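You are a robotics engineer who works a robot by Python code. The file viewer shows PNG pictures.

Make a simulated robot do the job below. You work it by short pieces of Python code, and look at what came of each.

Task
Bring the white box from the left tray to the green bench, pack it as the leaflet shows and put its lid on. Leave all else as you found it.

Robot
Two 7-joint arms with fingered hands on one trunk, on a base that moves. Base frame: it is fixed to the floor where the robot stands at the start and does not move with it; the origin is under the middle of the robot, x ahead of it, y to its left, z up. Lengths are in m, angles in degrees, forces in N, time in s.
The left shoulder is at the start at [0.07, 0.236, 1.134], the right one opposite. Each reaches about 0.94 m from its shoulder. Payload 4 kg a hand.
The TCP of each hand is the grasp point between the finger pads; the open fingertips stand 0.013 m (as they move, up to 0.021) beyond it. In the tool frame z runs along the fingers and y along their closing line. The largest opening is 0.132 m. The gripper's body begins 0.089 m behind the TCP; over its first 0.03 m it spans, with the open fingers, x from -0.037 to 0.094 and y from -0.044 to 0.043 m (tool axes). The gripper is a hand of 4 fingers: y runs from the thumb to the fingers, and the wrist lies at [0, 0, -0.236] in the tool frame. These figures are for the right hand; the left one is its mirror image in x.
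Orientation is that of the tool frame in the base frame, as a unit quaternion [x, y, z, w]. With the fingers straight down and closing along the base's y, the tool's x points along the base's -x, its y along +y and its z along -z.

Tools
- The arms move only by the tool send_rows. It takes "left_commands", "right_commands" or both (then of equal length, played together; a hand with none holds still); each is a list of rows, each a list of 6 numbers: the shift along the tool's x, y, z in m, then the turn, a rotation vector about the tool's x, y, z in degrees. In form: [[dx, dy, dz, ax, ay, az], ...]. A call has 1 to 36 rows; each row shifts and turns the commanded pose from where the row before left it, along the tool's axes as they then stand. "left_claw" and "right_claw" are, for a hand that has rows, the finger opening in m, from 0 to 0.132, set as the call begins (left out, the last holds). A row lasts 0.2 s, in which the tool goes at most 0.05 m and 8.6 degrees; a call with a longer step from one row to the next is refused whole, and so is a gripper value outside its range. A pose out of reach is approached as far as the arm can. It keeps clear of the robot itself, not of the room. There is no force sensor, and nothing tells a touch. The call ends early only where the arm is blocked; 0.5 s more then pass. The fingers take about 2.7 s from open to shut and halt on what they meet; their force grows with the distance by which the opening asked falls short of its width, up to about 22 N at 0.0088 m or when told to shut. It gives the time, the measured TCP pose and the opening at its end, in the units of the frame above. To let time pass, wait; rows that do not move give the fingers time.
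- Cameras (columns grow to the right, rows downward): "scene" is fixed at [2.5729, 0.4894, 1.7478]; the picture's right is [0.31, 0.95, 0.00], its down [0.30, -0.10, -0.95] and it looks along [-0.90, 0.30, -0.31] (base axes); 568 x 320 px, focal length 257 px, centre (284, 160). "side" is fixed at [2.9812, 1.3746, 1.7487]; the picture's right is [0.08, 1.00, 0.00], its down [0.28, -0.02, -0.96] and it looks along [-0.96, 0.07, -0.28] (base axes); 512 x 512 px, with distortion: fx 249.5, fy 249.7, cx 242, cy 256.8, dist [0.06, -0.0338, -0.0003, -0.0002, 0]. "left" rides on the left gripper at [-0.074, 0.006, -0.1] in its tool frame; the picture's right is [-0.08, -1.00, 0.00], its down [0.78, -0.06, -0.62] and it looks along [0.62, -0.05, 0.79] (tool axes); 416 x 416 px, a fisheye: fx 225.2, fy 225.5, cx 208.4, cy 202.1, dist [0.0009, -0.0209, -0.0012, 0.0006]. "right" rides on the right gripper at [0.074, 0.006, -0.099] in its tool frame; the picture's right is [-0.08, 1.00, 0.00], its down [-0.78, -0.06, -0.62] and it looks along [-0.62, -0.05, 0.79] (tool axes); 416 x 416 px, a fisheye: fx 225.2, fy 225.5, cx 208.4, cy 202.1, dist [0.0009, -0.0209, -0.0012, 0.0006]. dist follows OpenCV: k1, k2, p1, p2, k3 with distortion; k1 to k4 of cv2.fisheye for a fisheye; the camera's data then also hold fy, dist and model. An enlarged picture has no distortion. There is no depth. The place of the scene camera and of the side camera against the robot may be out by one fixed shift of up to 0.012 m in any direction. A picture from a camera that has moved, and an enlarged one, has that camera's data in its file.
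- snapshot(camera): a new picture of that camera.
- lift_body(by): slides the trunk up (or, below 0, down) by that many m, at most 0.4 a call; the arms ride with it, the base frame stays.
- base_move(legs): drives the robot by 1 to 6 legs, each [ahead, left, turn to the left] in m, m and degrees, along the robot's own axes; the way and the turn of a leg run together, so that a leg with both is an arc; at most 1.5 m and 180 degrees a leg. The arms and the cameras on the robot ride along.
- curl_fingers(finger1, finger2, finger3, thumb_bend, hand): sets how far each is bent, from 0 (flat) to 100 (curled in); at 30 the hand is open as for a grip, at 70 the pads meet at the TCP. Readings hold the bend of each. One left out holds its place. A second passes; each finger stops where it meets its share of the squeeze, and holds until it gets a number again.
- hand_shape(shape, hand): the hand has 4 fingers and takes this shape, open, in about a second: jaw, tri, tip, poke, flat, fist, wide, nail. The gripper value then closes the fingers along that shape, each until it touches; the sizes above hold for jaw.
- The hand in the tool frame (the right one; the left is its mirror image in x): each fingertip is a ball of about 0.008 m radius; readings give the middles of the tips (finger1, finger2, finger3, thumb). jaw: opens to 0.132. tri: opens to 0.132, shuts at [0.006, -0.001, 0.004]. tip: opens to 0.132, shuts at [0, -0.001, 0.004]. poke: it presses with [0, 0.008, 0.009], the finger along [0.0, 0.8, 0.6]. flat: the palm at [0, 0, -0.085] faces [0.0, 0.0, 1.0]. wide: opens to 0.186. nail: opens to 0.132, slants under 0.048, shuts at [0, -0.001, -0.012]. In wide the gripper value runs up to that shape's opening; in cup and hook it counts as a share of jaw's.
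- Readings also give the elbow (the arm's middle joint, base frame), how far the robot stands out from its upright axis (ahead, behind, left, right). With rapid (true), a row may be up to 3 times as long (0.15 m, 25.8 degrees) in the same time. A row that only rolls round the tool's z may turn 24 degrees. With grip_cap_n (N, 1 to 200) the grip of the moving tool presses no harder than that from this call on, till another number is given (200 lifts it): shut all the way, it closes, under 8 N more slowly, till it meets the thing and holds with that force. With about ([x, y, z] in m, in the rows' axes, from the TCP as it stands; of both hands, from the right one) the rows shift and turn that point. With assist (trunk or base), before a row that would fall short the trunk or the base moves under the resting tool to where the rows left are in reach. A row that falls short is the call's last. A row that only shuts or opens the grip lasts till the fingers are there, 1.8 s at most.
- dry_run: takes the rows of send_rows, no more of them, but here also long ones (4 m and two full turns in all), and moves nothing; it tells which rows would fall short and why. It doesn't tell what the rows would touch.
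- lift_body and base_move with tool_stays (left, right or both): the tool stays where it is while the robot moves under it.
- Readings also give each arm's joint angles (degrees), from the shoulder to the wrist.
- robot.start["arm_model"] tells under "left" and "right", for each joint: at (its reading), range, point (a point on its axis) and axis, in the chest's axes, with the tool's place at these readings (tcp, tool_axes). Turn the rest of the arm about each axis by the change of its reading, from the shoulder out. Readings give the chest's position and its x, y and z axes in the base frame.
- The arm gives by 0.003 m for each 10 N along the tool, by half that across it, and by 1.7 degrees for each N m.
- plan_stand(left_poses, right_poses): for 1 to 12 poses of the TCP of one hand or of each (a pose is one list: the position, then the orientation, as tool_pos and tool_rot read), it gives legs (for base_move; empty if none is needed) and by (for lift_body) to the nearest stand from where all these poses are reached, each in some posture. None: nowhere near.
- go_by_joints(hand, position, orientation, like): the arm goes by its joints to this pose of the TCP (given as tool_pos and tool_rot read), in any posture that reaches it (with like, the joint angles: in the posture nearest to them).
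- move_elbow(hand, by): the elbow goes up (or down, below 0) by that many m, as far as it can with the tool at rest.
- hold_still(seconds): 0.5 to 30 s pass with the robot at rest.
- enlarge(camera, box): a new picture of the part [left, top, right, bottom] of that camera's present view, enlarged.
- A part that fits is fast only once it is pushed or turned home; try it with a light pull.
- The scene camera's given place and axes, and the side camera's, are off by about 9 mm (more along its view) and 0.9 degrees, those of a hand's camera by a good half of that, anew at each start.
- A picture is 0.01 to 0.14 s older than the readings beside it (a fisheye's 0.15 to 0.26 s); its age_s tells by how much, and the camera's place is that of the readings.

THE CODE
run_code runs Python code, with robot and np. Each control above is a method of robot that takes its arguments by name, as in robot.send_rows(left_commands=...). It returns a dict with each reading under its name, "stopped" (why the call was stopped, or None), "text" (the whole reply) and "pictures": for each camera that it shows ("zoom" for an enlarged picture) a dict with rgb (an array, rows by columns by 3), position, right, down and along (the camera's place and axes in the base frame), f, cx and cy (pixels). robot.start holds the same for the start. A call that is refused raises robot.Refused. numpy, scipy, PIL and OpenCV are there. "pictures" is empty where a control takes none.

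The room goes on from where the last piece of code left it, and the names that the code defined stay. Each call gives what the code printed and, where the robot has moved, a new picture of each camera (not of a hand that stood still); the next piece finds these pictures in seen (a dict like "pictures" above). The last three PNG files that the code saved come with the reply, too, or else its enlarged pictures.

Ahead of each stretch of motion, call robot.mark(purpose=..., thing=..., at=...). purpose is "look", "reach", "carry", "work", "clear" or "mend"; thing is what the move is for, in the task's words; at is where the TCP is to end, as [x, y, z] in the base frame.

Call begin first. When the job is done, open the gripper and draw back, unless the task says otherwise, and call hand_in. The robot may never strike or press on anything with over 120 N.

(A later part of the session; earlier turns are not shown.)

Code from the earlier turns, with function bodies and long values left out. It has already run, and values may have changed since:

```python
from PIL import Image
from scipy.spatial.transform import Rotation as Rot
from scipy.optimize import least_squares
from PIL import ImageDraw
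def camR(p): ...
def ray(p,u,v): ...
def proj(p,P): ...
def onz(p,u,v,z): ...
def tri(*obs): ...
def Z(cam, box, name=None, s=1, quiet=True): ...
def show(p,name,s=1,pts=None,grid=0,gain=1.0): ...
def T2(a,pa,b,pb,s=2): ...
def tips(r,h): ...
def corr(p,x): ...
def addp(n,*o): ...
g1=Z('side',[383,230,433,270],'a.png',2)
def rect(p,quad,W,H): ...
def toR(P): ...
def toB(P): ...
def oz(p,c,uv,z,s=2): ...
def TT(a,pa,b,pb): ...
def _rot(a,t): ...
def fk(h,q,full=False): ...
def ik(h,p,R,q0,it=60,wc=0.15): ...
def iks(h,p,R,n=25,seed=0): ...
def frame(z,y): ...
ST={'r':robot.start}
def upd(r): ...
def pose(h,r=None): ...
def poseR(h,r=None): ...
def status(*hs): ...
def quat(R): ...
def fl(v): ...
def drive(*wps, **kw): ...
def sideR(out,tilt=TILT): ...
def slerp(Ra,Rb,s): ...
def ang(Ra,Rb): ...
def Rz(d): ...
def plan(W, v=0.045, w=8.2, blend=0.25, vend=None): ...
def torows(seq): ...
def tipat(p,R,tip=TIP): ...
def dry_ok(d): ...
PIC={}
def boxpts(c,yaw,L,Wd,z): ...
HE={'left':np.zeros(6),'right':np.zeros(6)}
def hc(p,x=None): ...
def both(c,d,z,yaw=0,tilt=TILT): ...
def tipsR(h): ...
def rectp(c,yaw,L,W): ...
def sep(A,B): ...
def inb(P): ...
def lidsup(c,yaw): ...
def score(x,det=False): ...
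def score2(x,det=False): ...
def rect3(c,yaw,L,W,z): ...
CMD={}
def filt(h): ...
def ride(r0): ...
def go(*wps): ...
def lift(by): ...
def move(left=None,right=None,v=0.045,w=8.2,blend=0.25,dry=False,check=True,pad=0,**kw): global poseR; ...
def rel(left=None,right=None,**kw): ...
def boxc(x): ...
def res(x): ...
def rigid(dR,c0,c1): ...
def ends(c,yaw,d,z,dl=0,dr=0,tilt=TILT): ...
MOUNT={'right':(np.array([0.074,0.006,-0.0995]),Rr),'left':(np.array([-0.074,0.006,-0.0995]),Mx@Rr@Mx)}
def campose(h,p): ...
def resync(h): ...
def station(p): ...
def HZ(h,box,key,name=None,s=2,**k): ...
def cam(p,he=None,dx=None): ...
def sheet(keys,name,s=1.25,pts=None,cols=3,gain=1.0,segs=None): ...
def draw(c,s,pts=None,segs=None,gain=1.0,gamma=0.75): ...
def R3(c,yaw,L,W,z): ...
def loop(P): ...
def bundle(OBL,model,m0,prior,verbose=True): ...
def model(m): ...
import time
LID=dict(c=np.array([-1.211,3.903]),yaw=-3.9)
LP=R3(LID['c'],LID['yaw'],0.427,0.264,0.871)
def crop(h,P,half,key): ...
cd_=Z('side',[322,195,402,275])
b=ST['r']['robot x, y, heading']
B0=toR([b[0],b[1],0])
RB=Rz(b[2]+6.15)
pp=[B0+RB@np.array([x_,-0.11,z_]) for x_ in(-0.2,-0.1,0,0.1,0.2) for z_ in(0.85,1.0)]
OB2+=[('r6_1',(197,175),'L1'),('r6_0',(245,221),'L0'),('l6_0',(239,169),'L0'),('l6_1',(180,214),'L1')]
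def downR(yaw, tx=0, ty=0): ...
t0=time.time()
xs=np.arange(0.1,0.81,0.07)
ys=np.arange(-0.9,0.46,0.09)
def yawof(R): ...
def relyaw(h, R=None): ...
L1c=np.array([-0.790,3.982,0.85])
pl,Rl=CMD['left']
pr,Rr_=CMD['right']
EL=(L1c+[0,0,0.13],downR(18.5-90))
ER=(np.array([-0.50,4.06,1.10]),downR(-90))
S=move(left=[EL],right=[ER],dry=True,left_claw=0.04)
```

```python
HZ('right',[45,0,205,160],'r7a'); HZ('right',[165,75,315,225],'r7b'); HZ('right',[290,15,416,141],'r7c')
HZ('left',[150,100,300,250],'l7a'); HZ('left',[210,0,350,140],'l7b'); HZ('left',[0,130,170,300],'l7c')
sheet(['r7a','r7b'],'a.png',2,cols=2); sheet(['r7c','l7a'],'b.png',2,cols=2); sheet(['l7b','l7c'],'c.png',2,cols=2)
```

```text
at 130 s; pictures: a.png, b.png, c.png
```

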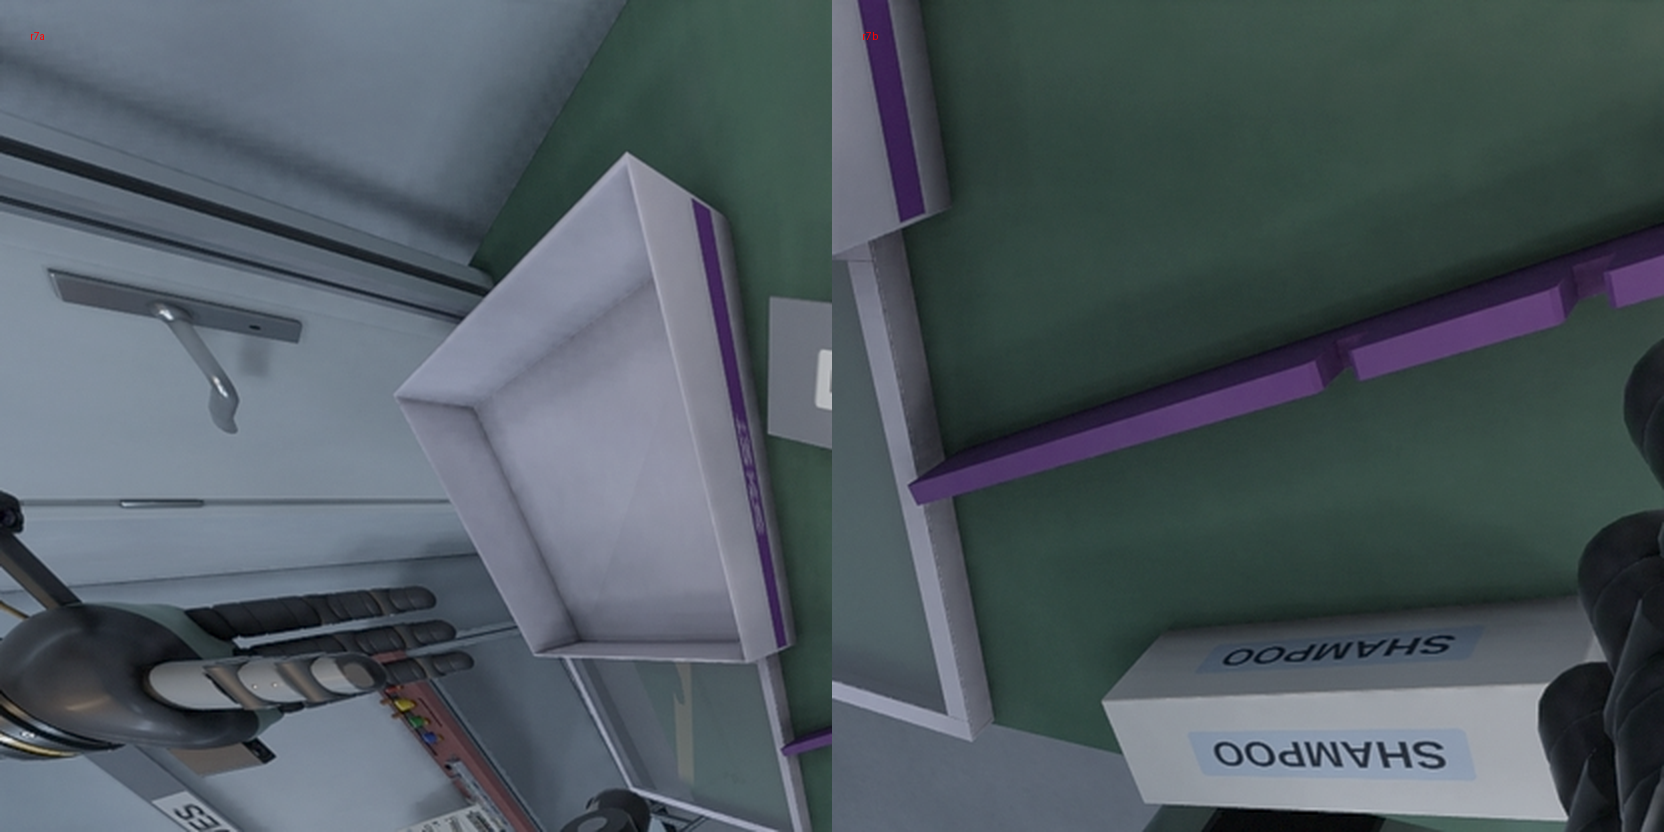

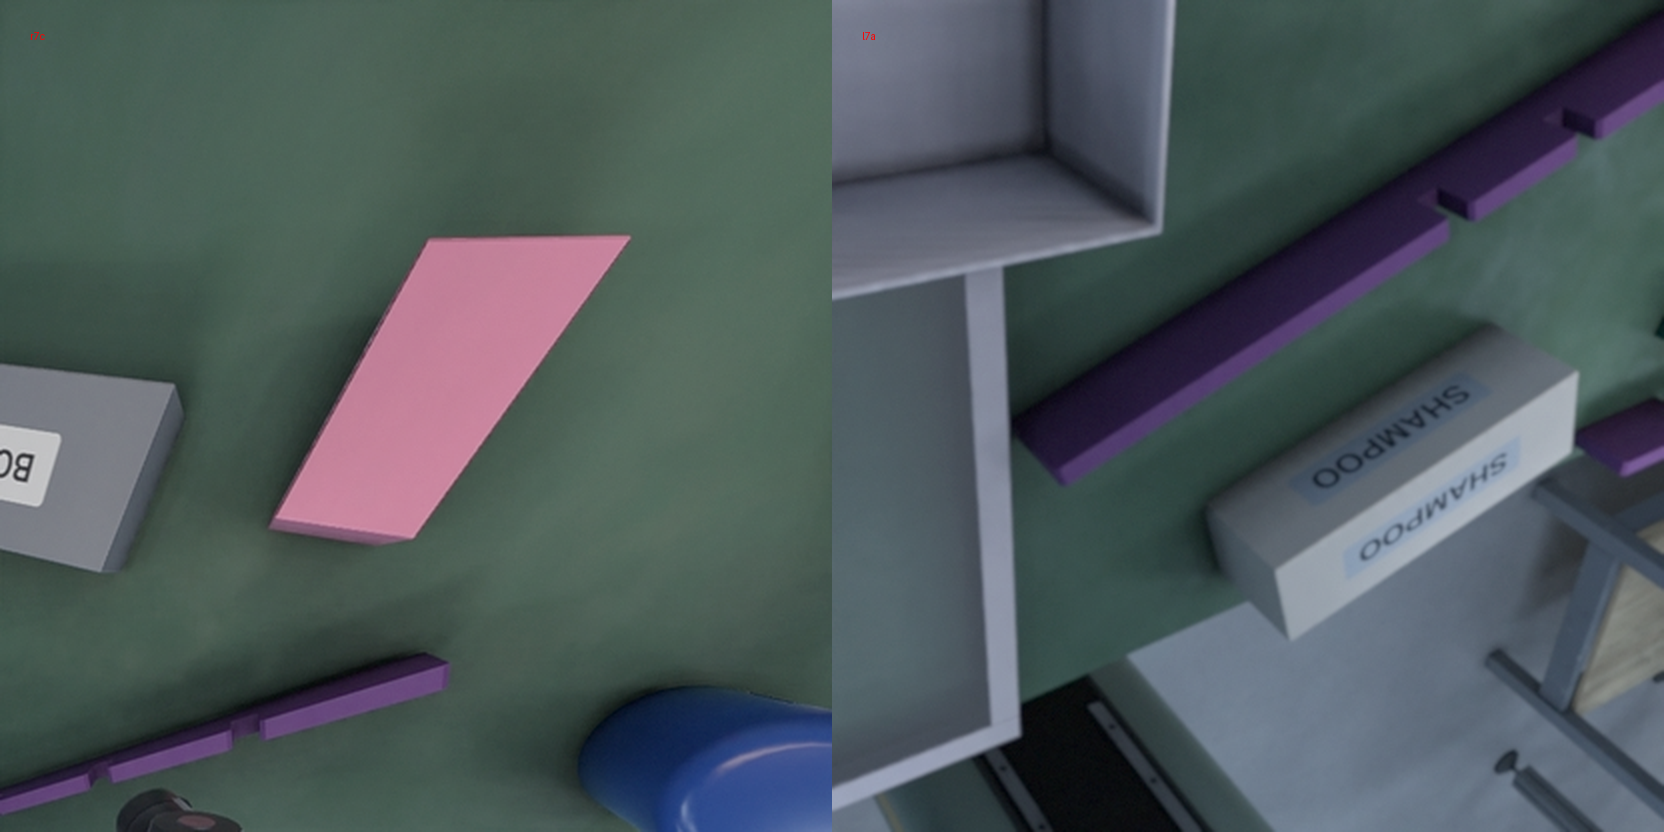

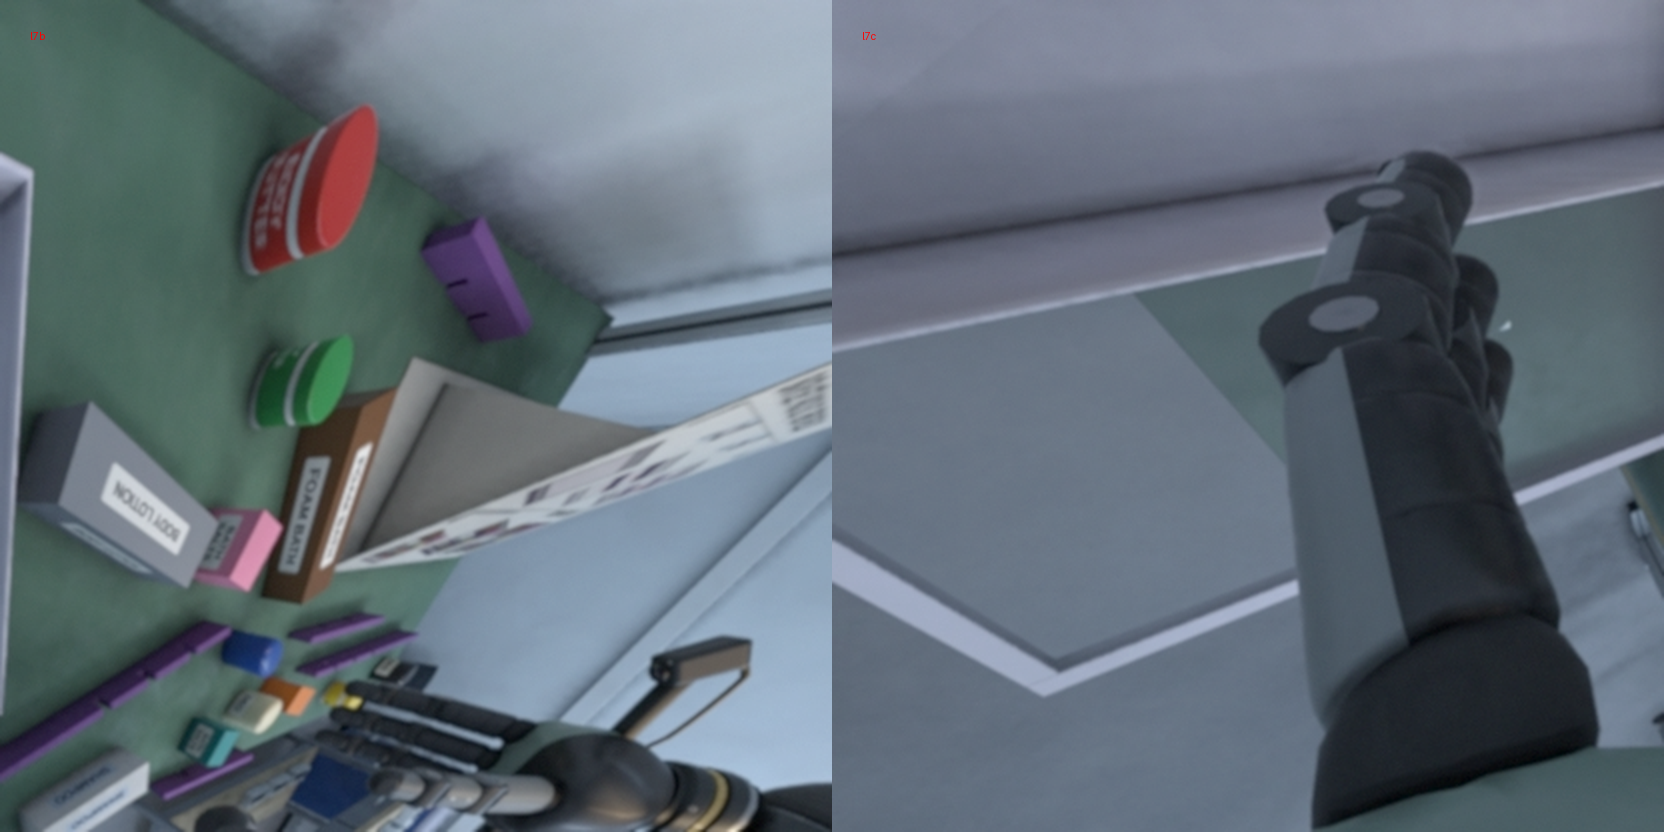

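```python
def add(k,s,off,**d):
    for n,(u,v) in d.items(): OB2.append((k,((u-off)/s,v/s),n))
add('r7a',2,0,X2=(627,152),X3=(394,397),X0=(535,656),X1=(752,664),Y1=(796,644),Y2=(724,214))
add('r7b',2,832,Y1=(949,208),L1=(972,742),D3=(907,486),D0=(919,506),S3=(1101,702),S0=(1147,803))
add('l7a',2,832,X1=(1163,233),L1=(1022,736),D3=(1056,470),D0=(1066,486),E3=(1011,424),S3=(1275,569),S0=(1290,640),S2=(1579,372),S1=(1577,446),U3=(1206,512))
add('l7b',2,0,X2=(33,173),G3=(91,403),G0=(58,510),G1=(188,587),G2=(220,519))
add('l7c',2,832,L0=(1044,697))
add('r7c',2,0,G2=(174,384),G1=(103,572),D2=(449,662),D1=(448,688))
add('r4',2,0,G0=(341,670),G3=(647,298),H0=(308,650),H3=(497,395)); add('r6_3',1,0,X0=(232,272)); add('l6_2',1,0,X1=(189,330)); add('r5a',1.5,0,D3=(157,310),D0=(166,335)); add('r3',2,0,S2=(490,662),S1=(475,750))
PN='tx ty tz tyaw bx by byaw LL LW ZB H lx ly lyaw lh xx xy xyaw XL XW XH dx dy dyaw DL DT DH sx sy syaw gx gy gyaw CL CW CH'.split()
m0=np.array([0.8304,0.2348,1.058,-0.2,-1.1586,4.165,-3.9,0.428,0.265,0.849,0.080,-1.209,3.906,-3.9,0.022,-1.1586,4.165,-3.9,0.417,0.254,0.077,-0.79,3.982,18.5,0.405,0.011,0.04,-0.79,3.838,13,-0.80,4.158,-20,0.187,0.057,0.06])
sg=np.array([0.008,0.004,0.004,0.5]+[0.01,0.01,1,0.003,0.003,0.005,0.0015,0.01,0.01,2,0.0015]+[0.01,0.01,1,0.004,0.004,0.003,0.02,0.02,3,0.01,0.003,0.003]+[0.02,0.02,5]*2+[0.01,0.005,0.004])
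def model(m):
    g=dict(zip(PN,m)); M={}; Zb=g['ZB']
    def put(n,P): M.update({n+str(i):p for i,p in enumerate(P)})
    put('T',boxpts(m[0:3],g['tyaw'],g['LL'],g['LW'],0)); put('B',R3((g['bx'],g['by']),g['byaw'],g['LL'],g['LW'],Zb+g['H']))
    put('L',R3((g['lx'],g['ly']),g['lyaw'],g['LL'],g['LW'],Zb+g['lh']))
    put('X',R3((g['xx'],g['xy']),g['xyaw'],g['XL'],g['XW'],Zb+g['XH'])); put('Y',R3((g['xx'],g['xy']),g['xyaw'],g['XL'],g['XW'],Zb))
    put('D',R3((g['dx'],g['dy']),g['dyaw'],g['DL'],g['DT'],Zb+g['DH'])); put('E',R3((g['dx'],g['dy']),g['dyaw'],g['DL'],g['DT'],Zb))
    put('S',R3((g['sx'],g['sy']),g['syaw'],g['CL'],g['CW'],Zb+g['CH'])); put('U',R3((g['sx'],g['sy']),g['syaw'],g['CL'],g['CW'],Zb))
    put('G',R3((g['gx'],g['gy']),g['gyaw'],g['CL'],g['CW'],Zb+g['CH'])); put('H',R3((g['gx'],g['gy']),g['gyaw'],g['CL'],g['CW'],Zb))
    return M
M_=model
# the tray views were kept in room axes too
a,b,m=bundle(OB2,M_,m0,lambda m:(m-m0)/sg); HE['left'],HE['right']=a,b
G=dict(zip(PN,m.round(4).tolist())); print(G)
```

```text
HE [-0.003   0.007  -0.002  -0.0688  0.1177 -0.4894] [-0.0029  0.0009 -0.004  -0.294  -0.1561  0.1615]
sd [0.0013 0.0019 0.0016 0.1013 0.1564 0.1326 0.001  0.0011 0.0021 0.0983 0.1268 0.1364]
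model [  0.8313   0.2365   1.0563  -0.3097  -1.159    4.1658  -3.7983   0.4285   0.265    0.8485   0.0776  -1.2096   3.9073  -4.0689   0.0204  -1.1564   4.1667
  -4.0824   0.4178   0.2564   0.0758  -0.7853   3.9738  16.227    0.4099   0.0102   0.0394  -0.7893   3.8343  14.476   -0.8002   4.1527 -21.3875   0.187
   0.0548   0.0589]
sd [0.0009 0.001  0.0021 0.1544 0.0012 0.0012 0.2159 0.001  0.0008 0.0022 0.001  0.0011 0.0011 0.1734 0.001  0.0017 0.0012 0.169  0.0027 0.0008 0.001  0.0011
 0.001  0.1927 0.0012 0.0007 0.001  0.0011 0.0012 0.4185 0.0012 0.001  0.2585 0.0008 0.0004 0.0009]
[('l7a', 'U3', [-0.4, -2.9]), ('l7b', 'G0', [0.1, -1.8]), ('r4', 'H3', [2.2, -0.8])]
{'tx': 0.8313, 'ty': 0.2365, 'tz': 1.0563, 'tyaw': -0.3097, 'bx': -1.159, 'by': 4.1658, 'byaw': -3.7983, 'LL': 0.4285, 'LW': 0.265, 'ZB': 0.8485, 'H': 0.0776, 'lx': -1.2096, 'ly': 3.9073, 'lyaw': -4.0689, 'lh': 0.0204, 'xx': -1.1564, 'xy': 4.1667, 'xyaw': -4.0824, 'XL': 0.4178, 'XW': 0.2564, 'XH': 0.0758, 'dx': -0.7853, 'dy': 3.9738, 'dyaw': 16.227, 'DL': 0.4099, 'DT': 0.0102, 'DH': 0.0394, 'sx': -0.7893, 'sy': 3.8343, 'syaw': 14.476, 'gx': -0.8002, 'gy': 4.1527, 'gyaw': -21.3875, 'CL': 0.187, 'CW': 0.0548, 'CH': 0.0589}
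at 130 s; pictures: none, as the robot has not moved
```

```python
def toolcam(p,he=None):
    if isinstance(p,str): p=PIC[p]
    h=p['hand']; he=HE[h] if he is None else he; Rc=Rot.from_rotvec(np.radians(he[3:])).as_matrix()@MOUNT[h][1]; q=dict(p); q['position']=MOUNT[h][0]+he[:3]; q['right'],q['down'],q['along']=Rc.T; return q
def ballpts(c,X,r=0.008,n=36):
    d=X-c['position']; D=np.linalg.norm(d); d/=D; e1=np.cross(d,[0,1,0.2]); e1/=np.linalg.norm(e1); e2=np.cross(d,e1); t=np.linspace(0,2*np.pi,n,endpoint=False)
    return X-d*r*r/D+r*np.sqrt(1-r*r/D/D)*(np.cos(t)[:,None]*e1+np.sin(t)[:,None]*e2)
NT={'right':np.array([[0.023,0.074,0.005],[0,0.074,0.005],[-0.023,0.074,0.005],[0,-0.076,0.004]])}; NT['left']=NT['right']*[-1,1,1]
HZ('right',[295,115,385,235],'fr1'); HZ('right',[55,160,135,240],'fr2'); HZ('left',[40,120,130,240],'fl1'); HZ('left',[290,165,370,245],'fl2')
S=Image.new('RGB',(1664,1664))
for i,k in enumerate(['fr1','fr2','fl1','fl2']):
    c=toolcam(k); im=draw(c,2,gain=1.6); d=ImageDraw.Draw(im)
    for X in NT[PIC[k]['hand']]:
        for u,v in proj(c,ballpts(c,X))*2:
            if abs(u)<2000 and abs(v)<2000: d.ellipse([u-1,v-1,u+1,v+1],fill=(255,0,0))
    S.paste(im,((i%2)*832,(i//2)*832))
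S.save('a.png')
```

```text
at 130 s; pictures: a.png
```

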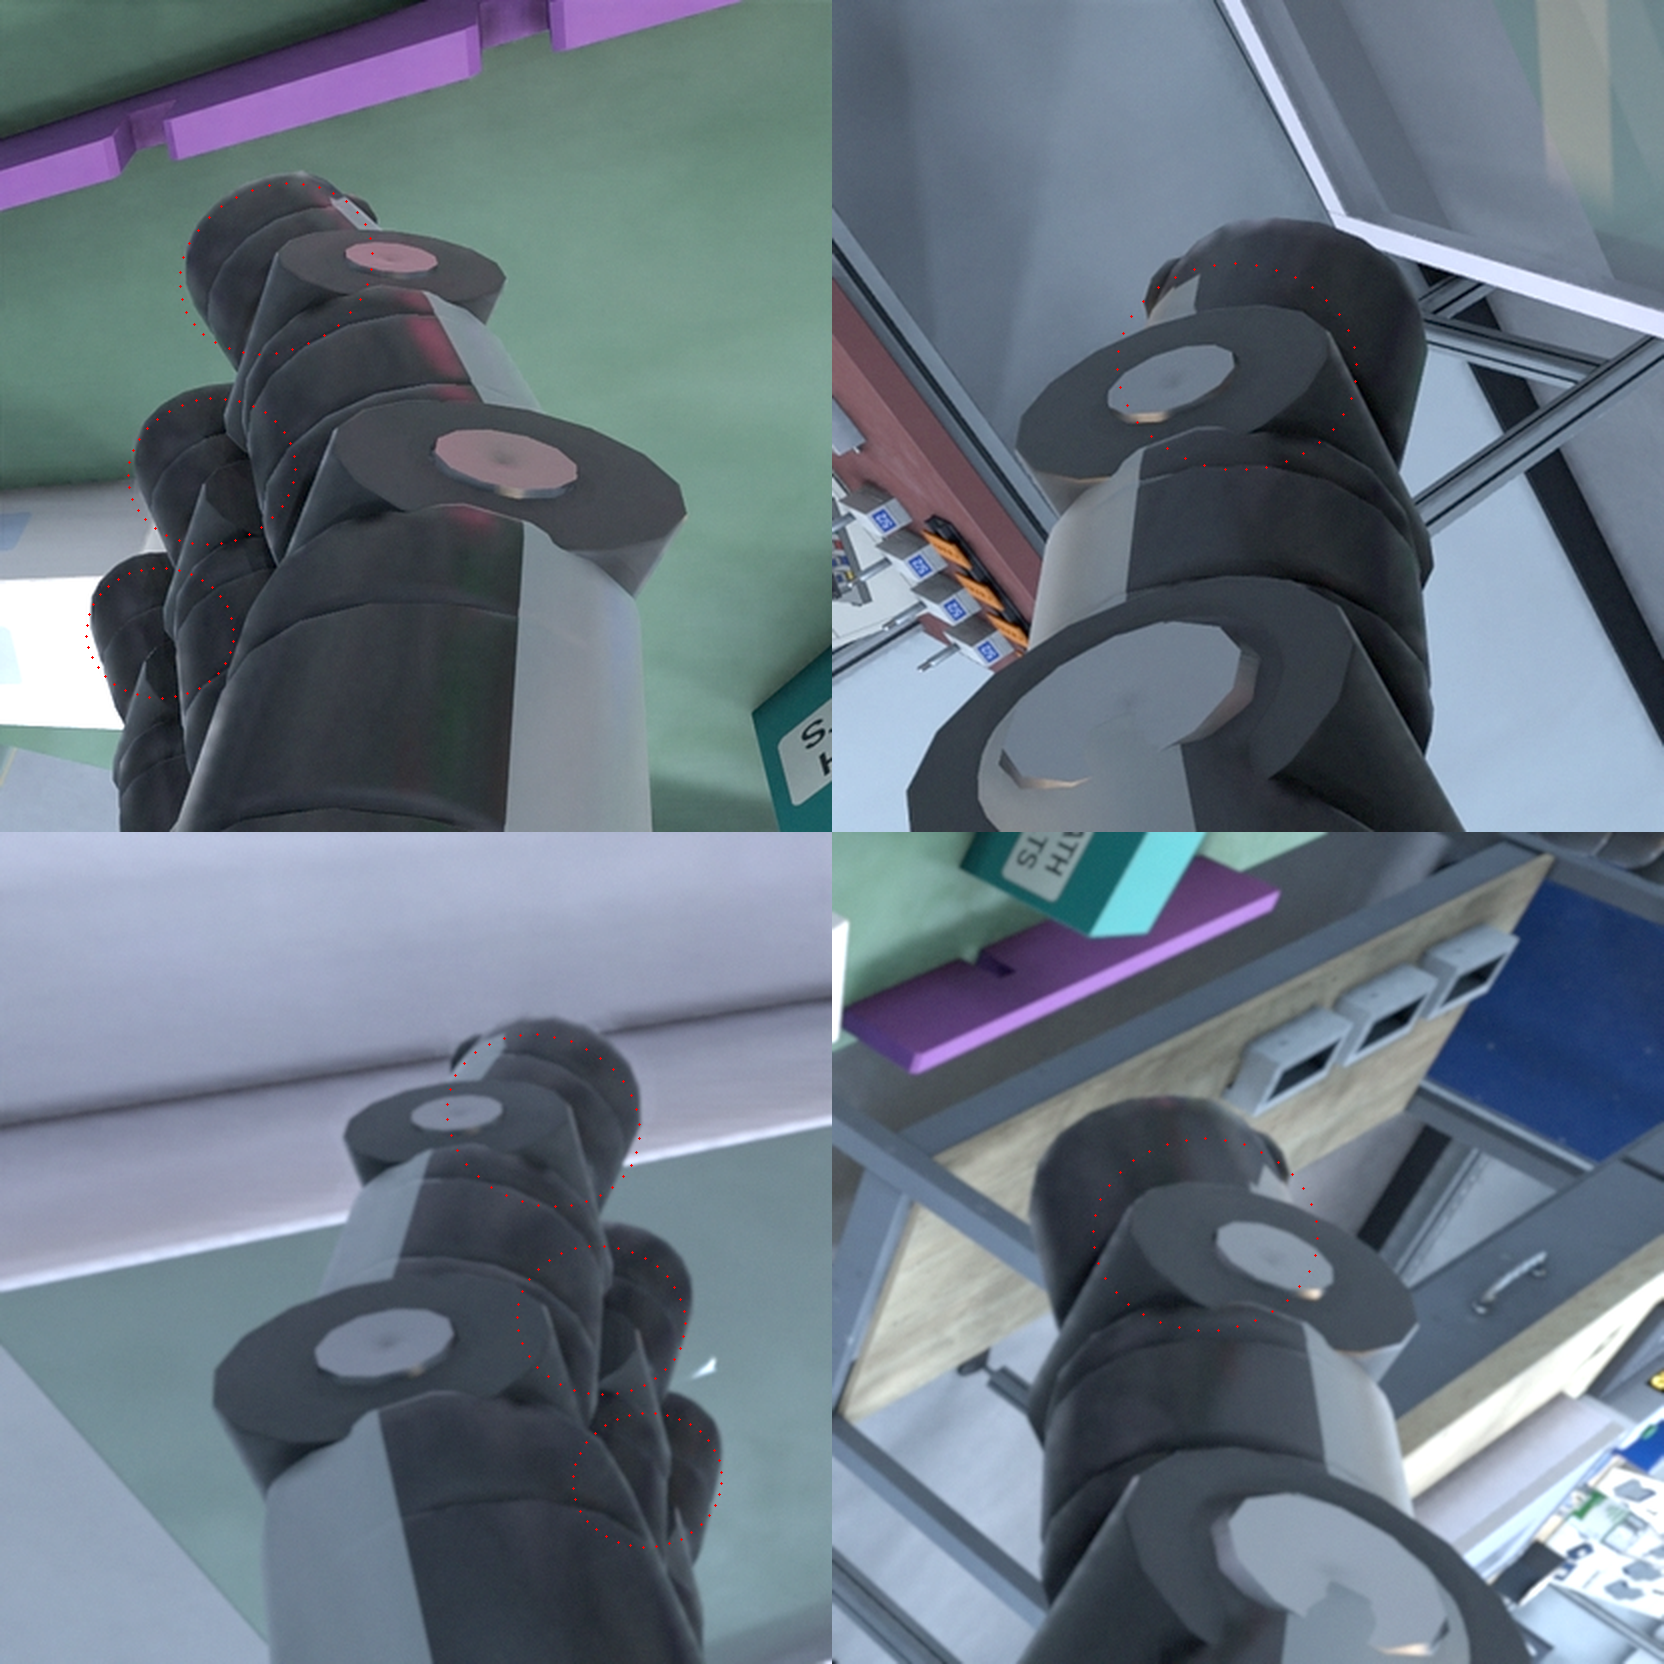

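```python
SIL=[('fr1',0,0,0,[(186,265),(200,222),(235,193),(285,174)]),('fr1',0,0,1,[(134,450),(150,410),(190,388)]),('fr1',0,0,2,[(90,610),(105,575),(135,557)]),
('fr2',832,0,3,[(1280,218),(1340,225),(1390,255),(1420,305),(1428,345)]),
('fl1',0,832,0,[(545,1018),(590,1032),(625,1063),(640,1105)]),('fl1',0,832,1,[(625,1224),(665,1243),(691,1285)]),('fl1',0,832,2,[(680,1393),(710,1410),(722,1445)]),
('fl2',832,832,3,[(1170,1096),(1110,1104),(1060,1135),(1033,1185),(1030,1215)])]
def silres(he,e):
    r=[]
    for k,ox,oy,i,uvs in SIL:
        h=PIC[k]['hand']; c=toolcam(k,he[h]); X=NT[h][i]+[0,0,e[2] if i<3 else e[3]]; rad=0.008+e[0] if i<3 else 0.010+e[1]
        for u,v in uvs:
            o,d=ray(c,(u-ox)/2,(v-oy)/2); r.append((np.linalg.norm(np.cross(X-o,d))-rad)/0.0004)
    return np.r_[r,e/[0.0004,0.0004,0.001,0.001]]
def bundle(OBL,model,m0,prior,verbose=True):
    sk=sorted({station(PIC[k]) for k,_,_ in OBL}); n=len(m0); si={k:sk.index(station(PIC[k])) for k,_,_ in OBL}
    grp={}
    for k,uv,nm in OBL: grp.setdefault(k,[]).append((uv,nm))
    order=[(k,nm) for k in grp for uv,nm in grp[k]]
    def res(x):
        he={'left':x[:6],'right':x[6:12]}; M=model(x[16:16+n]); D=x[16+n:].reshape(-1,6); r=[]
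        for k in grp:
            c=cam(k,he[PIC[k]['hand']],D[si[k]]); r.append(((proj(c,[M[nm] for _,nm in grp[k]])-[uv for uv,_ in grp[k]])/1.0).ravel())
        return np.r_[np.concatenate(r),silres(he,x[12:16]),x[:3]/0.0035,x[3:6]/0.35,x[6:9]/0.0035,x[9:12]/0.35,prior(x[16:16+n]),(D/[0.0007,0.0007,0.0007,0.1,0.1,0.1]).ravel()]
    s=least_squares(res,np.r_[HE['left'],HE['right'],np.zeros(4),m0,np.zeros(6*len(sk))],loss='soft_l1',f_scale=2.0,x_scale='jac'); sd=np.sqrt(np.diag(np.linalg.pinv(s.jac.T@s.jac)))
    if verbose:
        print('HE',s.x[:6],s.x[6:12],s.x[12:16]); print('sd',sd[:12])
        print([(o,e.round(1).tolist()) for o,e in zip(order,s.fun[:2*len(OBL)].reshape(-1,2)) if np.abs(e).max()>2.0]); print('sil',s.fun[2*len(OBL):2*len(OBL)+30].round(1))
    return s.x[:6],s.x[6:12],s.x[16:16+n]
OB2=[o for o in OB2 if (o[0],o[2]) not in(('l7a','U3'),('r4','H3'))]
a,b,m=bundle(OB2,M_,m0,lambda m:(m-m0)/sg); HE['left'],HE['right']=a,b
G=dict(zip(PN,m.round(4).tolist())); print(G)
```

```text
HE [-0.0035  0.0056 -0.006  -0.1002  0.1817 -0.6032] [-0.0023 -0.0015 -0.0074 -0.294  -0.2366  0.0344] [-0.     -0.0001  0.0009  0.    ]
sd [0.0004 0.0004 0.0007 0.082  0.112  0.0966 0.0003 0.0004 0.0007 0.0792 0.0989 0.0888]
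[(('l7b', 'G0'), [0.1, -2.1])]
sil [-0.6 -0.2 -0.8  0.1 -0.3  0.8  0.1  0.2  0.1 -0.5 -0.4  0.4  0.5 -0.2 -0.1 -0.2 -0.7 -0.8 -1.   0.6  1.   1.2  0.2  1.  -0.2 -0.7 -0.2  0.2  0.1  0.1]
{'tx': 0.8313, 'ty': 0.2366, 'tz': 1.0599, 'tyaw': -0.2233, 'bx': -1.1597, 'by': 4.1659, 'byaw': -3.6811, 'LL': 0.4296, 'LW': 0.2654, 'ZB': 0.8528, 'H': 0.0773, 'lx': -1.2103, 'ly': 3.9069, 'lyaw': -3.9429, 'lh': 0.0199, 'xx': -1.1573, 'xy': 4.1667, 'xyaw': -3.9731, 'XL': 0.4186, 'XW': 0.2564, 'XH': 0.0754, 'dx': -0.7852, 'dy': 3.9742, 'dyaw': 16.3793, 'DL': 0.4103, 'DT': 0.0103, 'DH': 0.039, 'sx': -0.7888, 'sy': 3.8345, 'syaw': 14.4351, 'gx': -0.8003, 'gy': 4.1534, 'gyaw': -21.3487, 'CL': 0.1869, 'CW': 0.0552, 'CH': 0.0579}
at 130 s; pictures: none, as the robot has not moved
```

```python
ZB=0.851
def loc(P,c,yaw): return (np.array(P)-np.array([c[0],c[1],ZB]))@Rz(yaw)
Dc=(G['dx'],G['dy']); Dy=G['dyaw']; zt=G['ZB']+G['DH']
print('slot1',[loc(onz(cam('r7b'),(u-832)/2,v/2,zt),Dc,Dy) for u,v in((1320,392),(1325,389),(1361,381))],'slot2',[loc(onz(cam('r7b'),(u-832)/2,v/2,zt),Dc,Dy) for u,v in((1560,323),(1566,321),(1616,308))])
print('slot3',[loc(onz(cam('r7c'),u/2,v/2,zt),Dc,Dy) for u,v in((89,790),(111,782),(231,748),(264,739))])
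print('slot floors',[loc(onz(cam('fr1'),u/2,v/2,zt-0.02),Dc,Dy) for u,v in((133,151),(166,143),(481,49),(549,32))],[loc(onz(cam('fr1'),u/2,v/2,zt),Dc,Dy) for u,v in((112,178),(177,160),(470,78),(564,52))])
L1c=np.array([G['dx'],G['dy'],ZB]); ax=Rz(Dy)@np.array([1.,0,0])
EL=(L1c-ax*0.012+[0,0,0.085],downR(Dy-90)); ER=(np.array([-0.50,4.08,1.10]),downR(-90))
robot.mark(purpose='reach',thing='long divider',at=fl(toB(EL[0])))
mid=((CMD['left'][0]+EL[0])/2+[0,0,0.02],slerp(CMD['left'][1],EL[1],0.6)); midr=(CMD['right'][0]*0.3+ER[0]*0.7,slerp(CMD['right'][1],ER[1],0.6))
move(left=[mid,EL],right=[midr,ER],left_claw=0.036); status(); print(ST['r']['left_fingertips'])
```

```text
slot1 [array([-0.0098, -0.0045,  0.0408]), array([-0.0079, -0.004 ,  0.0408]), array([ 0.0041, -0.0047,  0.0408])] slot2 [array([ 0.0625, -0.0043,  0.0408]), array([ 0.064 , -0.0042,  0.0408]), array([ 0.0764, -0.0045,  0.0408])]
slot3 [array([ 0.0629, -0.0048,  0.0408]), array([ 0.0756, -0.0038,  0.0408]), array([ 0.133 , -0.0039,  0.0408]), array([ 0.1461, -0.0041,  0.0408])]
slot floors [array([ 0.0629, -0.004 ,  0.0208]), array([ 0.0707, -0.0044,  0.0208]), array([ 0.1334, -0.0041,  0.0208]), array([ 0.1447, -0.0047,  0.0208])] [array([ 0.0617, -0.0044,  0.0408]), array([ 0.0764, -0.0045,  0.0408]), array([ 0.1317, -0.0047,  0.0408]), array([ 0.1464, -0.0048,  0.0408])]
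left 16 rows, off [-0.3 -0.4 -0.3] mm 0.49 deg w 0.0374
right 16 rows, off [ 1.   0.4 -1.3] mm 0.51 deg w 0.1322
t 133.9 base(room) [-0.9091  3.5886] 83.35 chest z 1.3041
left [-0.797   3.9705  0.9357] y [ 0.2874 -0.9578 -0.0025] z [-0.0063  0.0008 -1.    ] w 0.0374 bend [59.0, 59.0, 59.0, 58.0] 
    q [100.6, -2.5, -110.4, 104.5, -67.5, 5.1, 39.1] elb [-1.0551  4.0201  1.3578]
right [-0.499   4.0804  1.0987] y [ 0.0053 -1.      0.0043] z [-0.0058 -0.0043 -1.    ] w 0.1322 bend [30.0, 30.0, 30.0, 30.0] 
    q [130.3, 49.1, -130.0, 98.6, -78.6, 23.8, -53.8] elb [-0.4011  3.8073  1.4478]
[[-0.0233, 0.0263, 0.0053], [-0.0004, 0.026, 0.0044], [0.0226, 0.0266, 0.0047], [0.0005, -0.0277, 0.0032]]
at 134 s; pictures: scene, right, left, side
```

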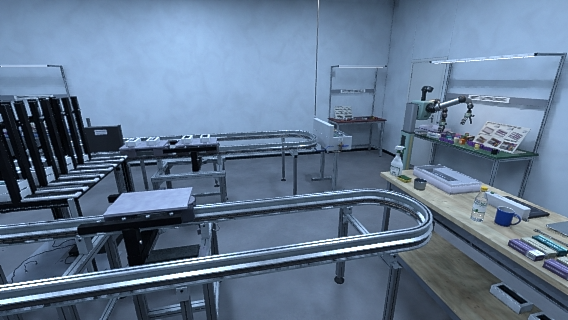

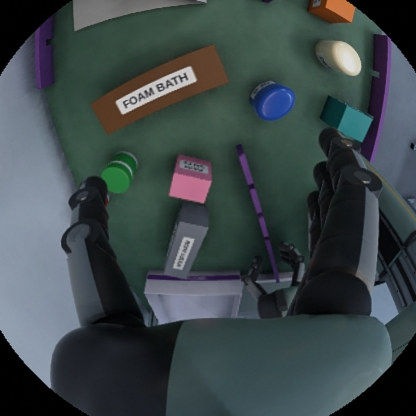

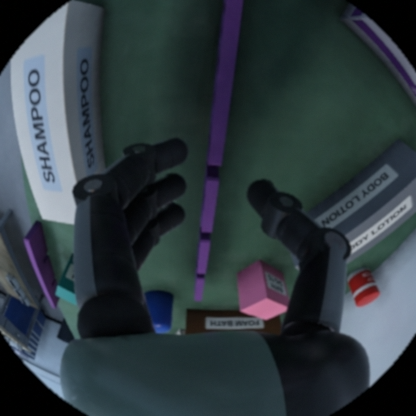

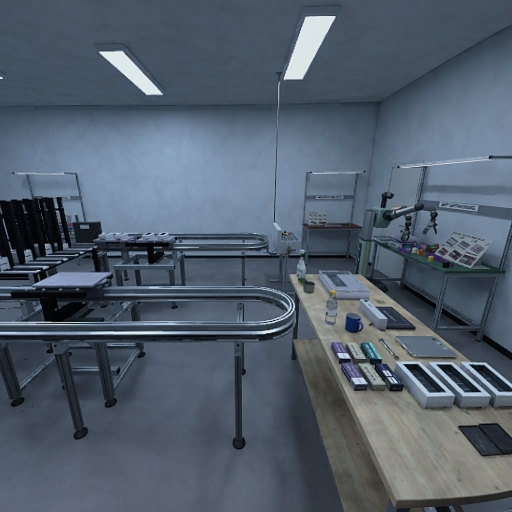

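```python
HZ('left',[150,150,280,320],'l8a'); HZ('left',[160,0,290,150],'l8b')
Dtop=R3(Dc,Dy,G['DL'],G['DT'],ZB+0.040)
sheet(['l8a','l8b'],'a.png',2,cols=2,segs=loop(Dtop))
HZ('right',[225,230,320,325],'r8h'); HZ('right',[130,135,290,295],'r8a'); HZ('right',[80,20,240,180],'r8b'); HZ('right',[240,0,400,160],'r8c'); HZ('right',[10,0,120,110],'r8d')
p,R=CMD['left']; gp=[p+R@np.array([0,y_,z_]) for y_ in(-0.06,-0.04,-0.02,0,0.02,0.04,0.06) for z_ in(0,-0.02,-0.04,-0.06,-0.08)]
sheet(['r8h'],'b.png',2.4,pts=gp,gain=1.6)
sheet(['r8a','r8b','r8c','r8d'],'c.png',2,cols=2)
```

```text
at 134 s; pictures: a.png, b.png, c.png
```

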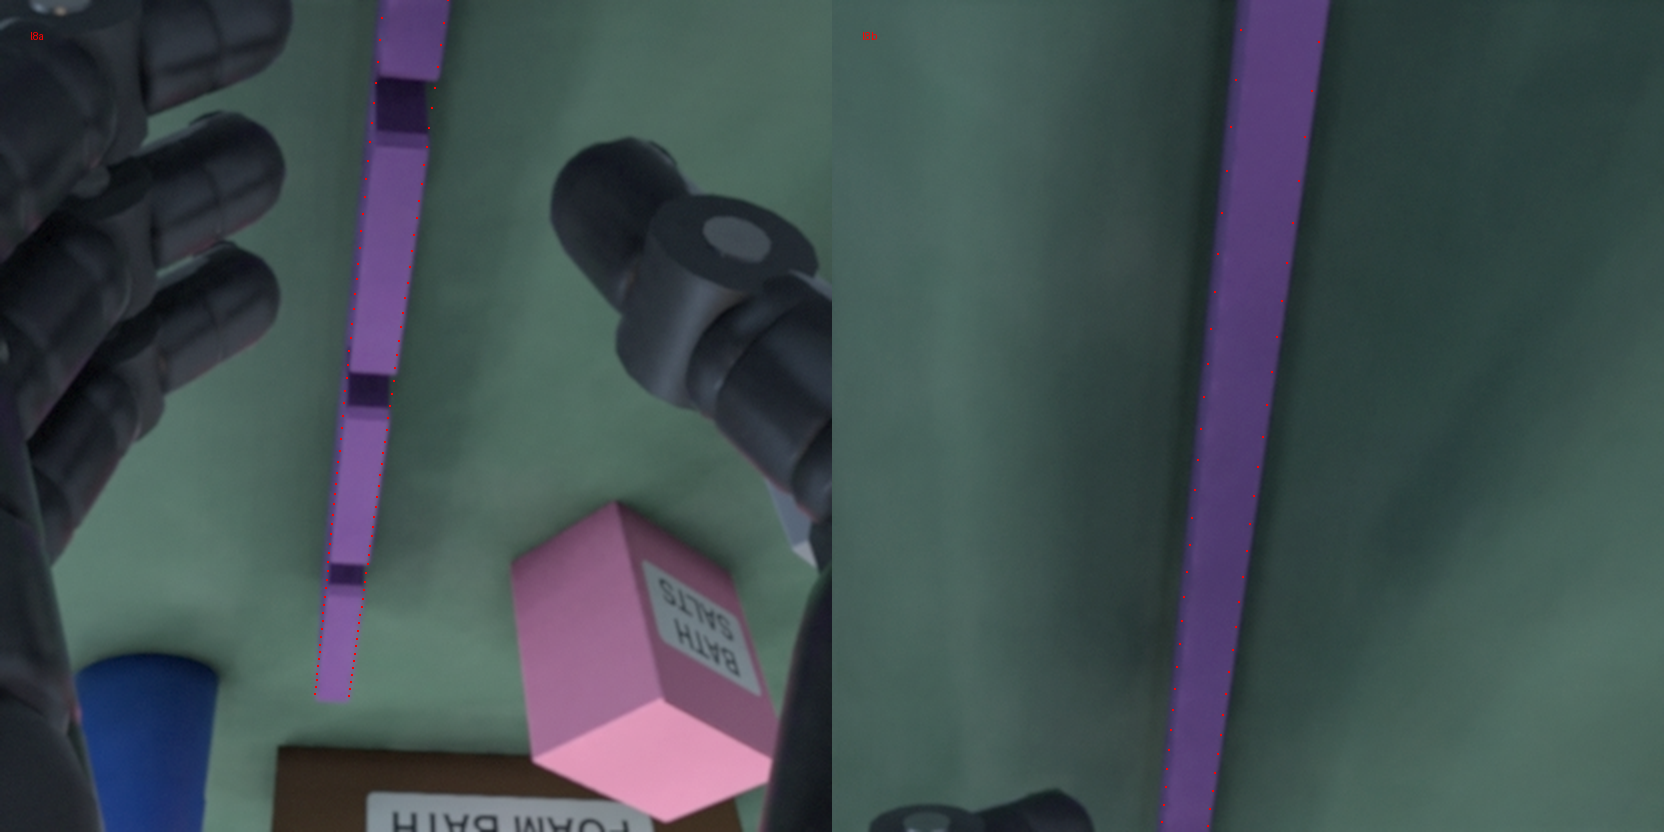

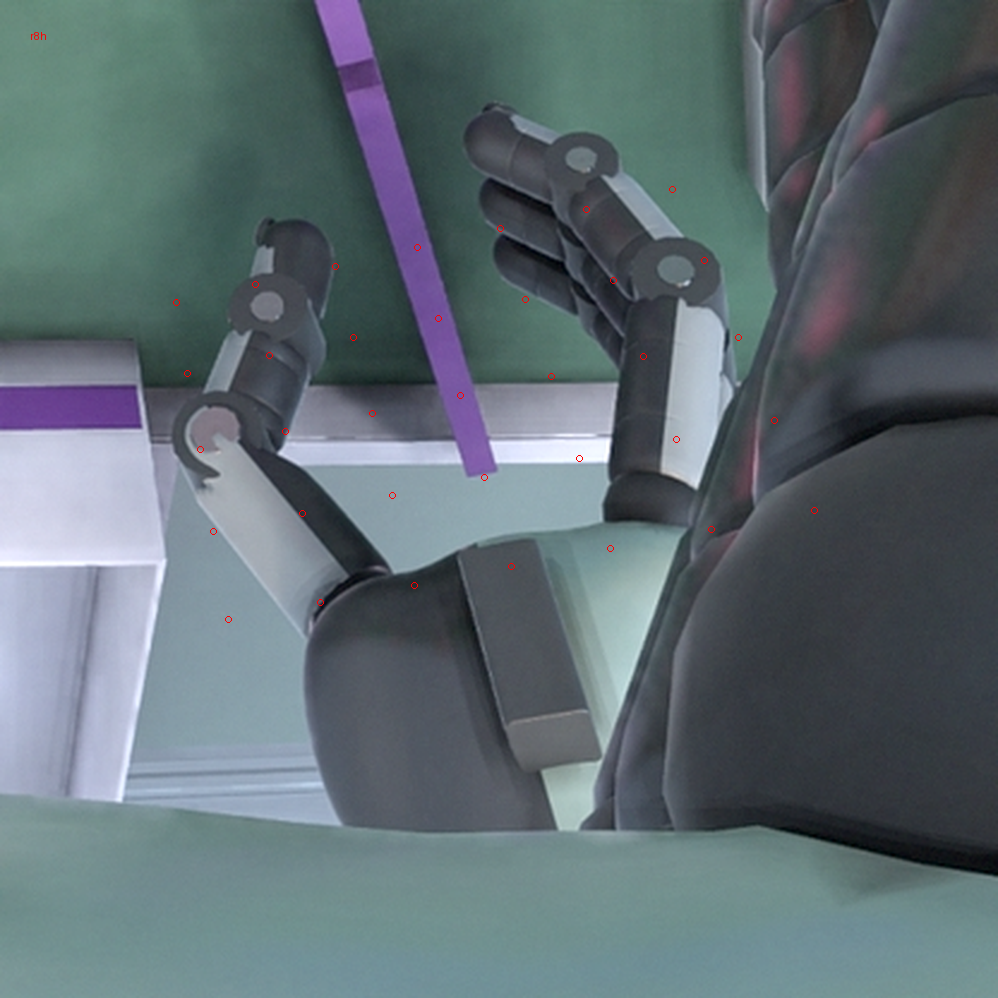

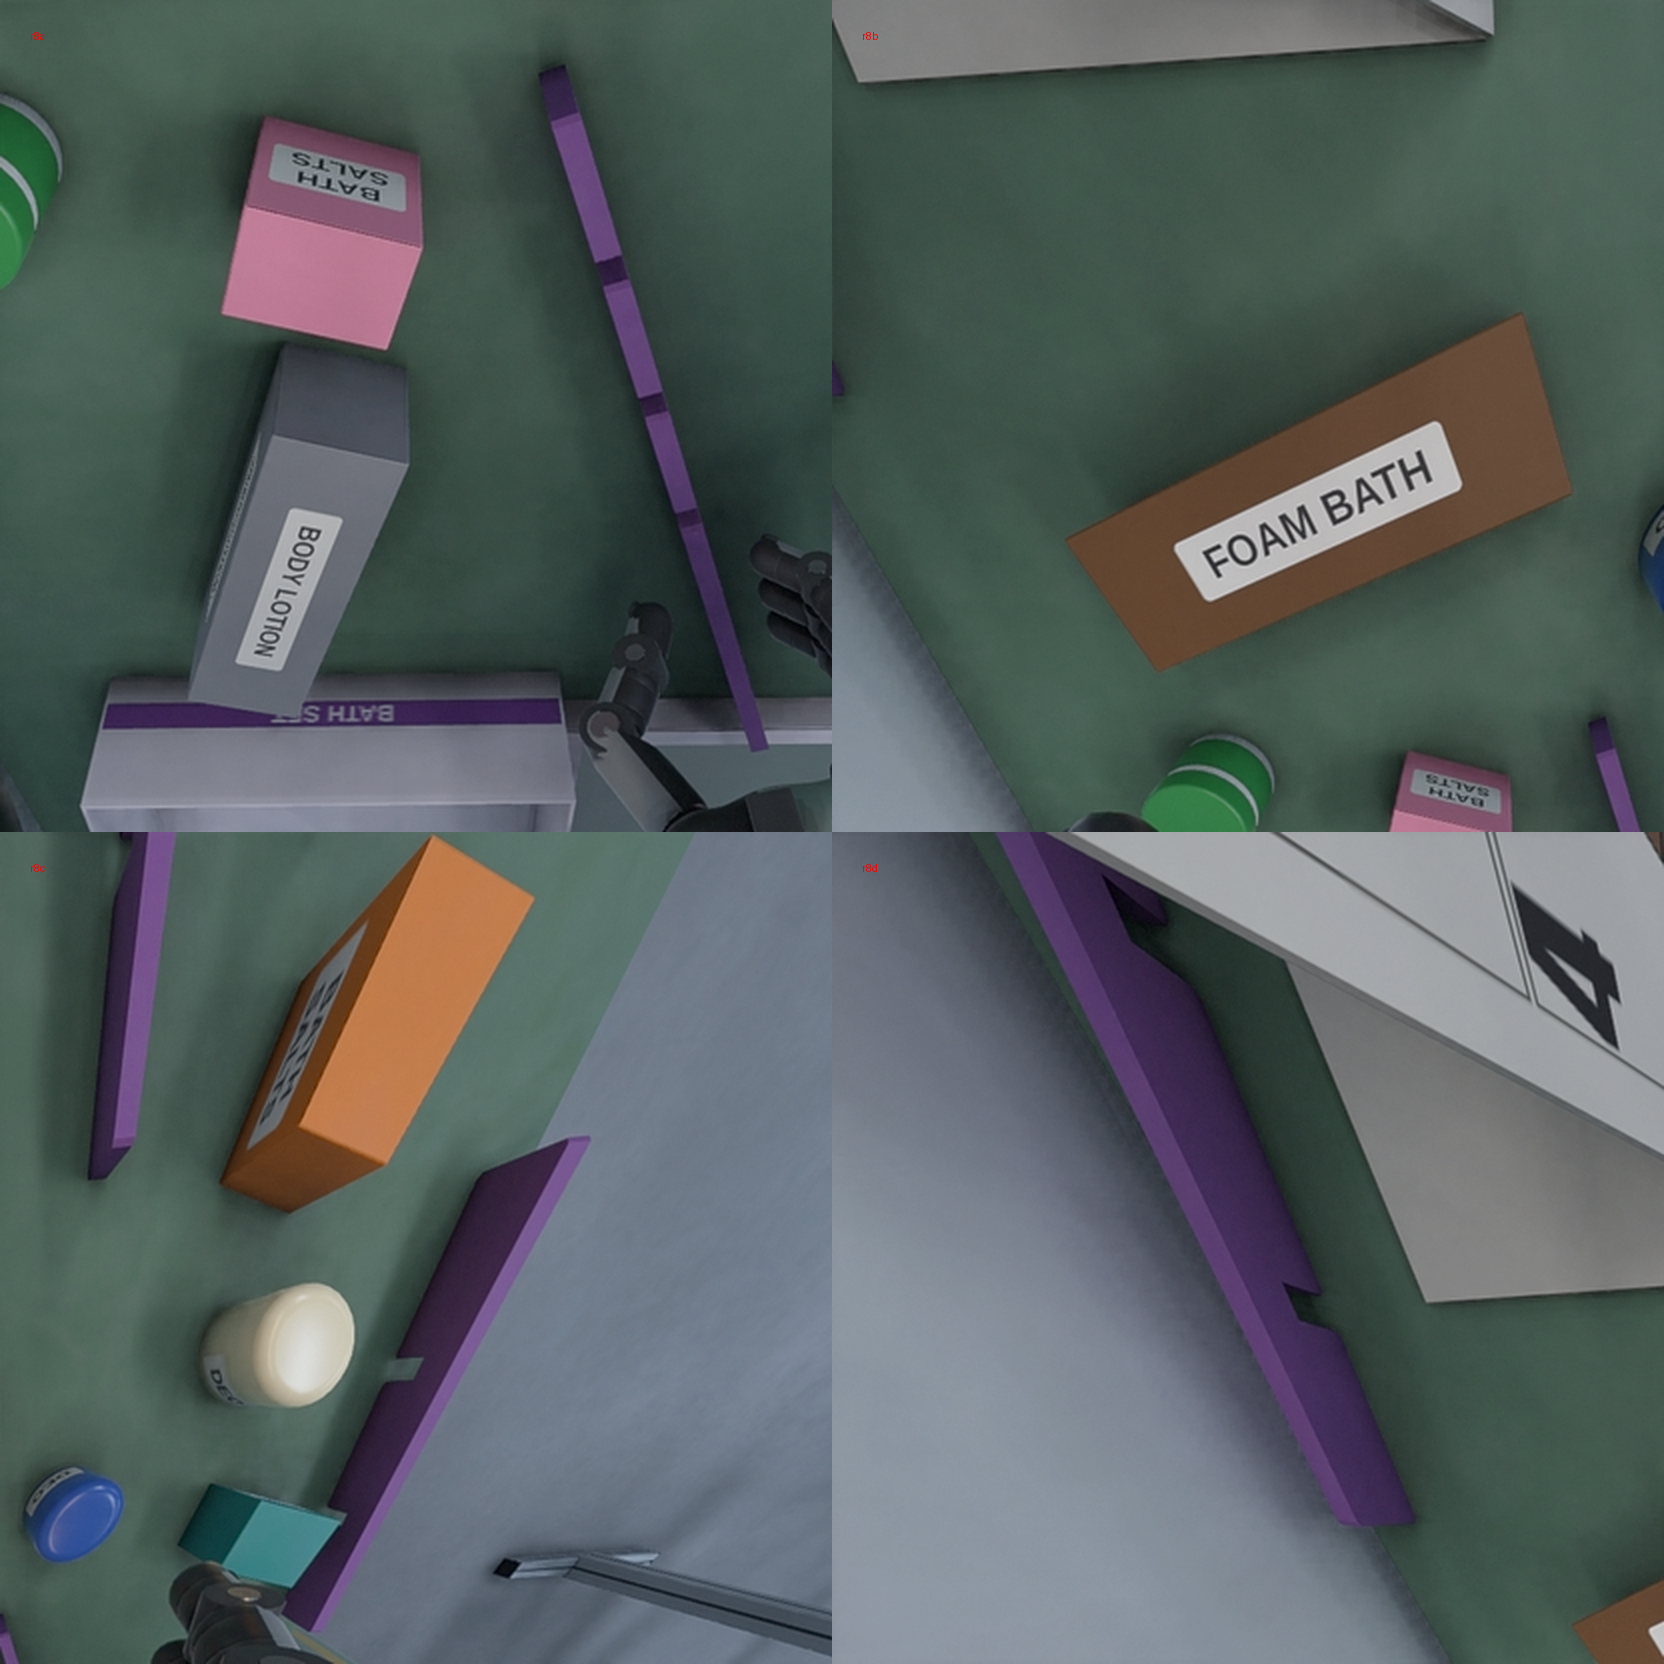

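```python
def OZ(k,uv,z,s=2,off=(0,0)): return onz(cam(k),(uv[0]-off[0])/s,(uv[1]-off[1])/s,z)
def onplane(k,uv,P,n,s=2,off=(0,0)):
    o,d=ray(cam(k),(uv[0]-off[0])/s,(uv[1]-off[1])/s); return o+d*((np.array(P)-o)@n)/(d@n)
p,R=CMD['left']
for n,uv,x_ in(('DIP',(581,160),0.032),('PIP',(676,270),0.033),('MCP',(655,505),0.023),('tip',(495,140),0.023),('thIP',(266,305),0.011),('thMCP',(215,428),0.012),('thbase',(345,605),0.0),('thtip',(297,255),0)):
    print(n,(onplane('r8h',uv,p+R@[x_,0,0],R[:,0],2.4)-p)@R)
A=[OZ('r8d',uv,ZB,2,(832,832)) for uv in((1416,1522),(1338,1332),(1321,1294),(1186,980),(1168,924))]; print('S3',np.array(A),[round(float(np.linalg.norm(a-A[0])),4) for a in A])
print('S3 top',OZ('r8d',(1355,1524),ZB+0.04,2,(832,832)),OZ('r8d',(1338,1521),ZB+0.04,2,(832,832)),'wall',[OZ('r8d',uv,ZB,2,(832,832)) for uv in((1450,1660),(1375,1530))])
A=[OZ('r8c',uv,ZB,2,(0,832)) for uv in((483,1175),(395,1355),(385,1381),(330,1507))]; print('S1',np.array(A),[round(float(np.linalg.norm(a-A[0])),4) for a in A])
A=[onz(cam(g1),u/2,v/2,0.8485) for u,v in((295,502),(360,528),(372,532),(442,563),(454,568),(530,603))]; print(np.array(A),[round(float(np.linalg.norm(a-A[0])),4) for a in A])
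print('box',[loc(OZ('r8a',uv,ZB+0.0765),(G['xx'],G['xy']),G['xyaw']) for uv in((81,805),(575,799),(86,809),(571,803))],[loc(OZ('r8a',uv,ZB),(G['xx'],G['xy']),G['xyaw']) for uv in((111,675),(560,672))])
```

```text
DIP [ 0.032   0.0398 -0.0098]
PIP [ 0.033   0.0492 -0.0423]
MCP [ 0.023   0.0297 -0.0848]
tip [0.023  0.0243 0.0078]
thIP [ 0.011  -0.0372 -0.0138]
thMCP [ 0.012  -0.054  -0.0428]
thbase [ 0.     -0.0351 -0.0815]
thtip [-0.     -0.0285  0.0057]
S3 [[-0.4206  4.344   0.851 ]
 [-0.3464  4.3323  0.851 ]
 [-0.3343  4.3311  0.851 ]
 [-0.2578  4.3212  0.851 ]
 [-0.2476  4.3177  0.851 ]] [0.0, 0.0751, 0.0872, 0.1643, 0.175]
S3 top [-0.4197  4.3457  0.891 ] [-0.4179  4.3535  0.891 ] wall [array([-0.4944,  4.3711,  0.851 ]), array([-0.4224,  4.3704,  0.851 ])]
S1 [[-0.3579  3.7766  0.851 ]
 [-0.4301  3.78    0.851 ]
 [-0.4432  3.7788  0.851 ]
 [-0.519   3.7769  0.851 ]] [0.0, 0.0723, 0.0853, 0.1612]
[[-0.6128  3.7735  0.8485]
 [-0.546   3.7773  0.8485]
 [-0.5359  3.7791  0.8485]
 [-0.4598  3.7787  0.8485]
 [-0.4479  3.7791  0.8485]
 [-0.3663  3.7768  0.8485]] [0.0, 0.0669, 0.0771, 0.153, 0.165, 0.2465]
box [array([0.2117, 0.1296, 0.0765]), array([ 0.2125, -0.1254,  0.0765]), array([0.2076, 0.1279, 0.0765]), array([ 0.2085, -0.1237,  0.0765])] [array([0.2129, 0.1302, 0.    ]), array([ 0.2112, -0.1271,  0.    ])]
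at 134 s; pictures: none, as the robot has not moved
```

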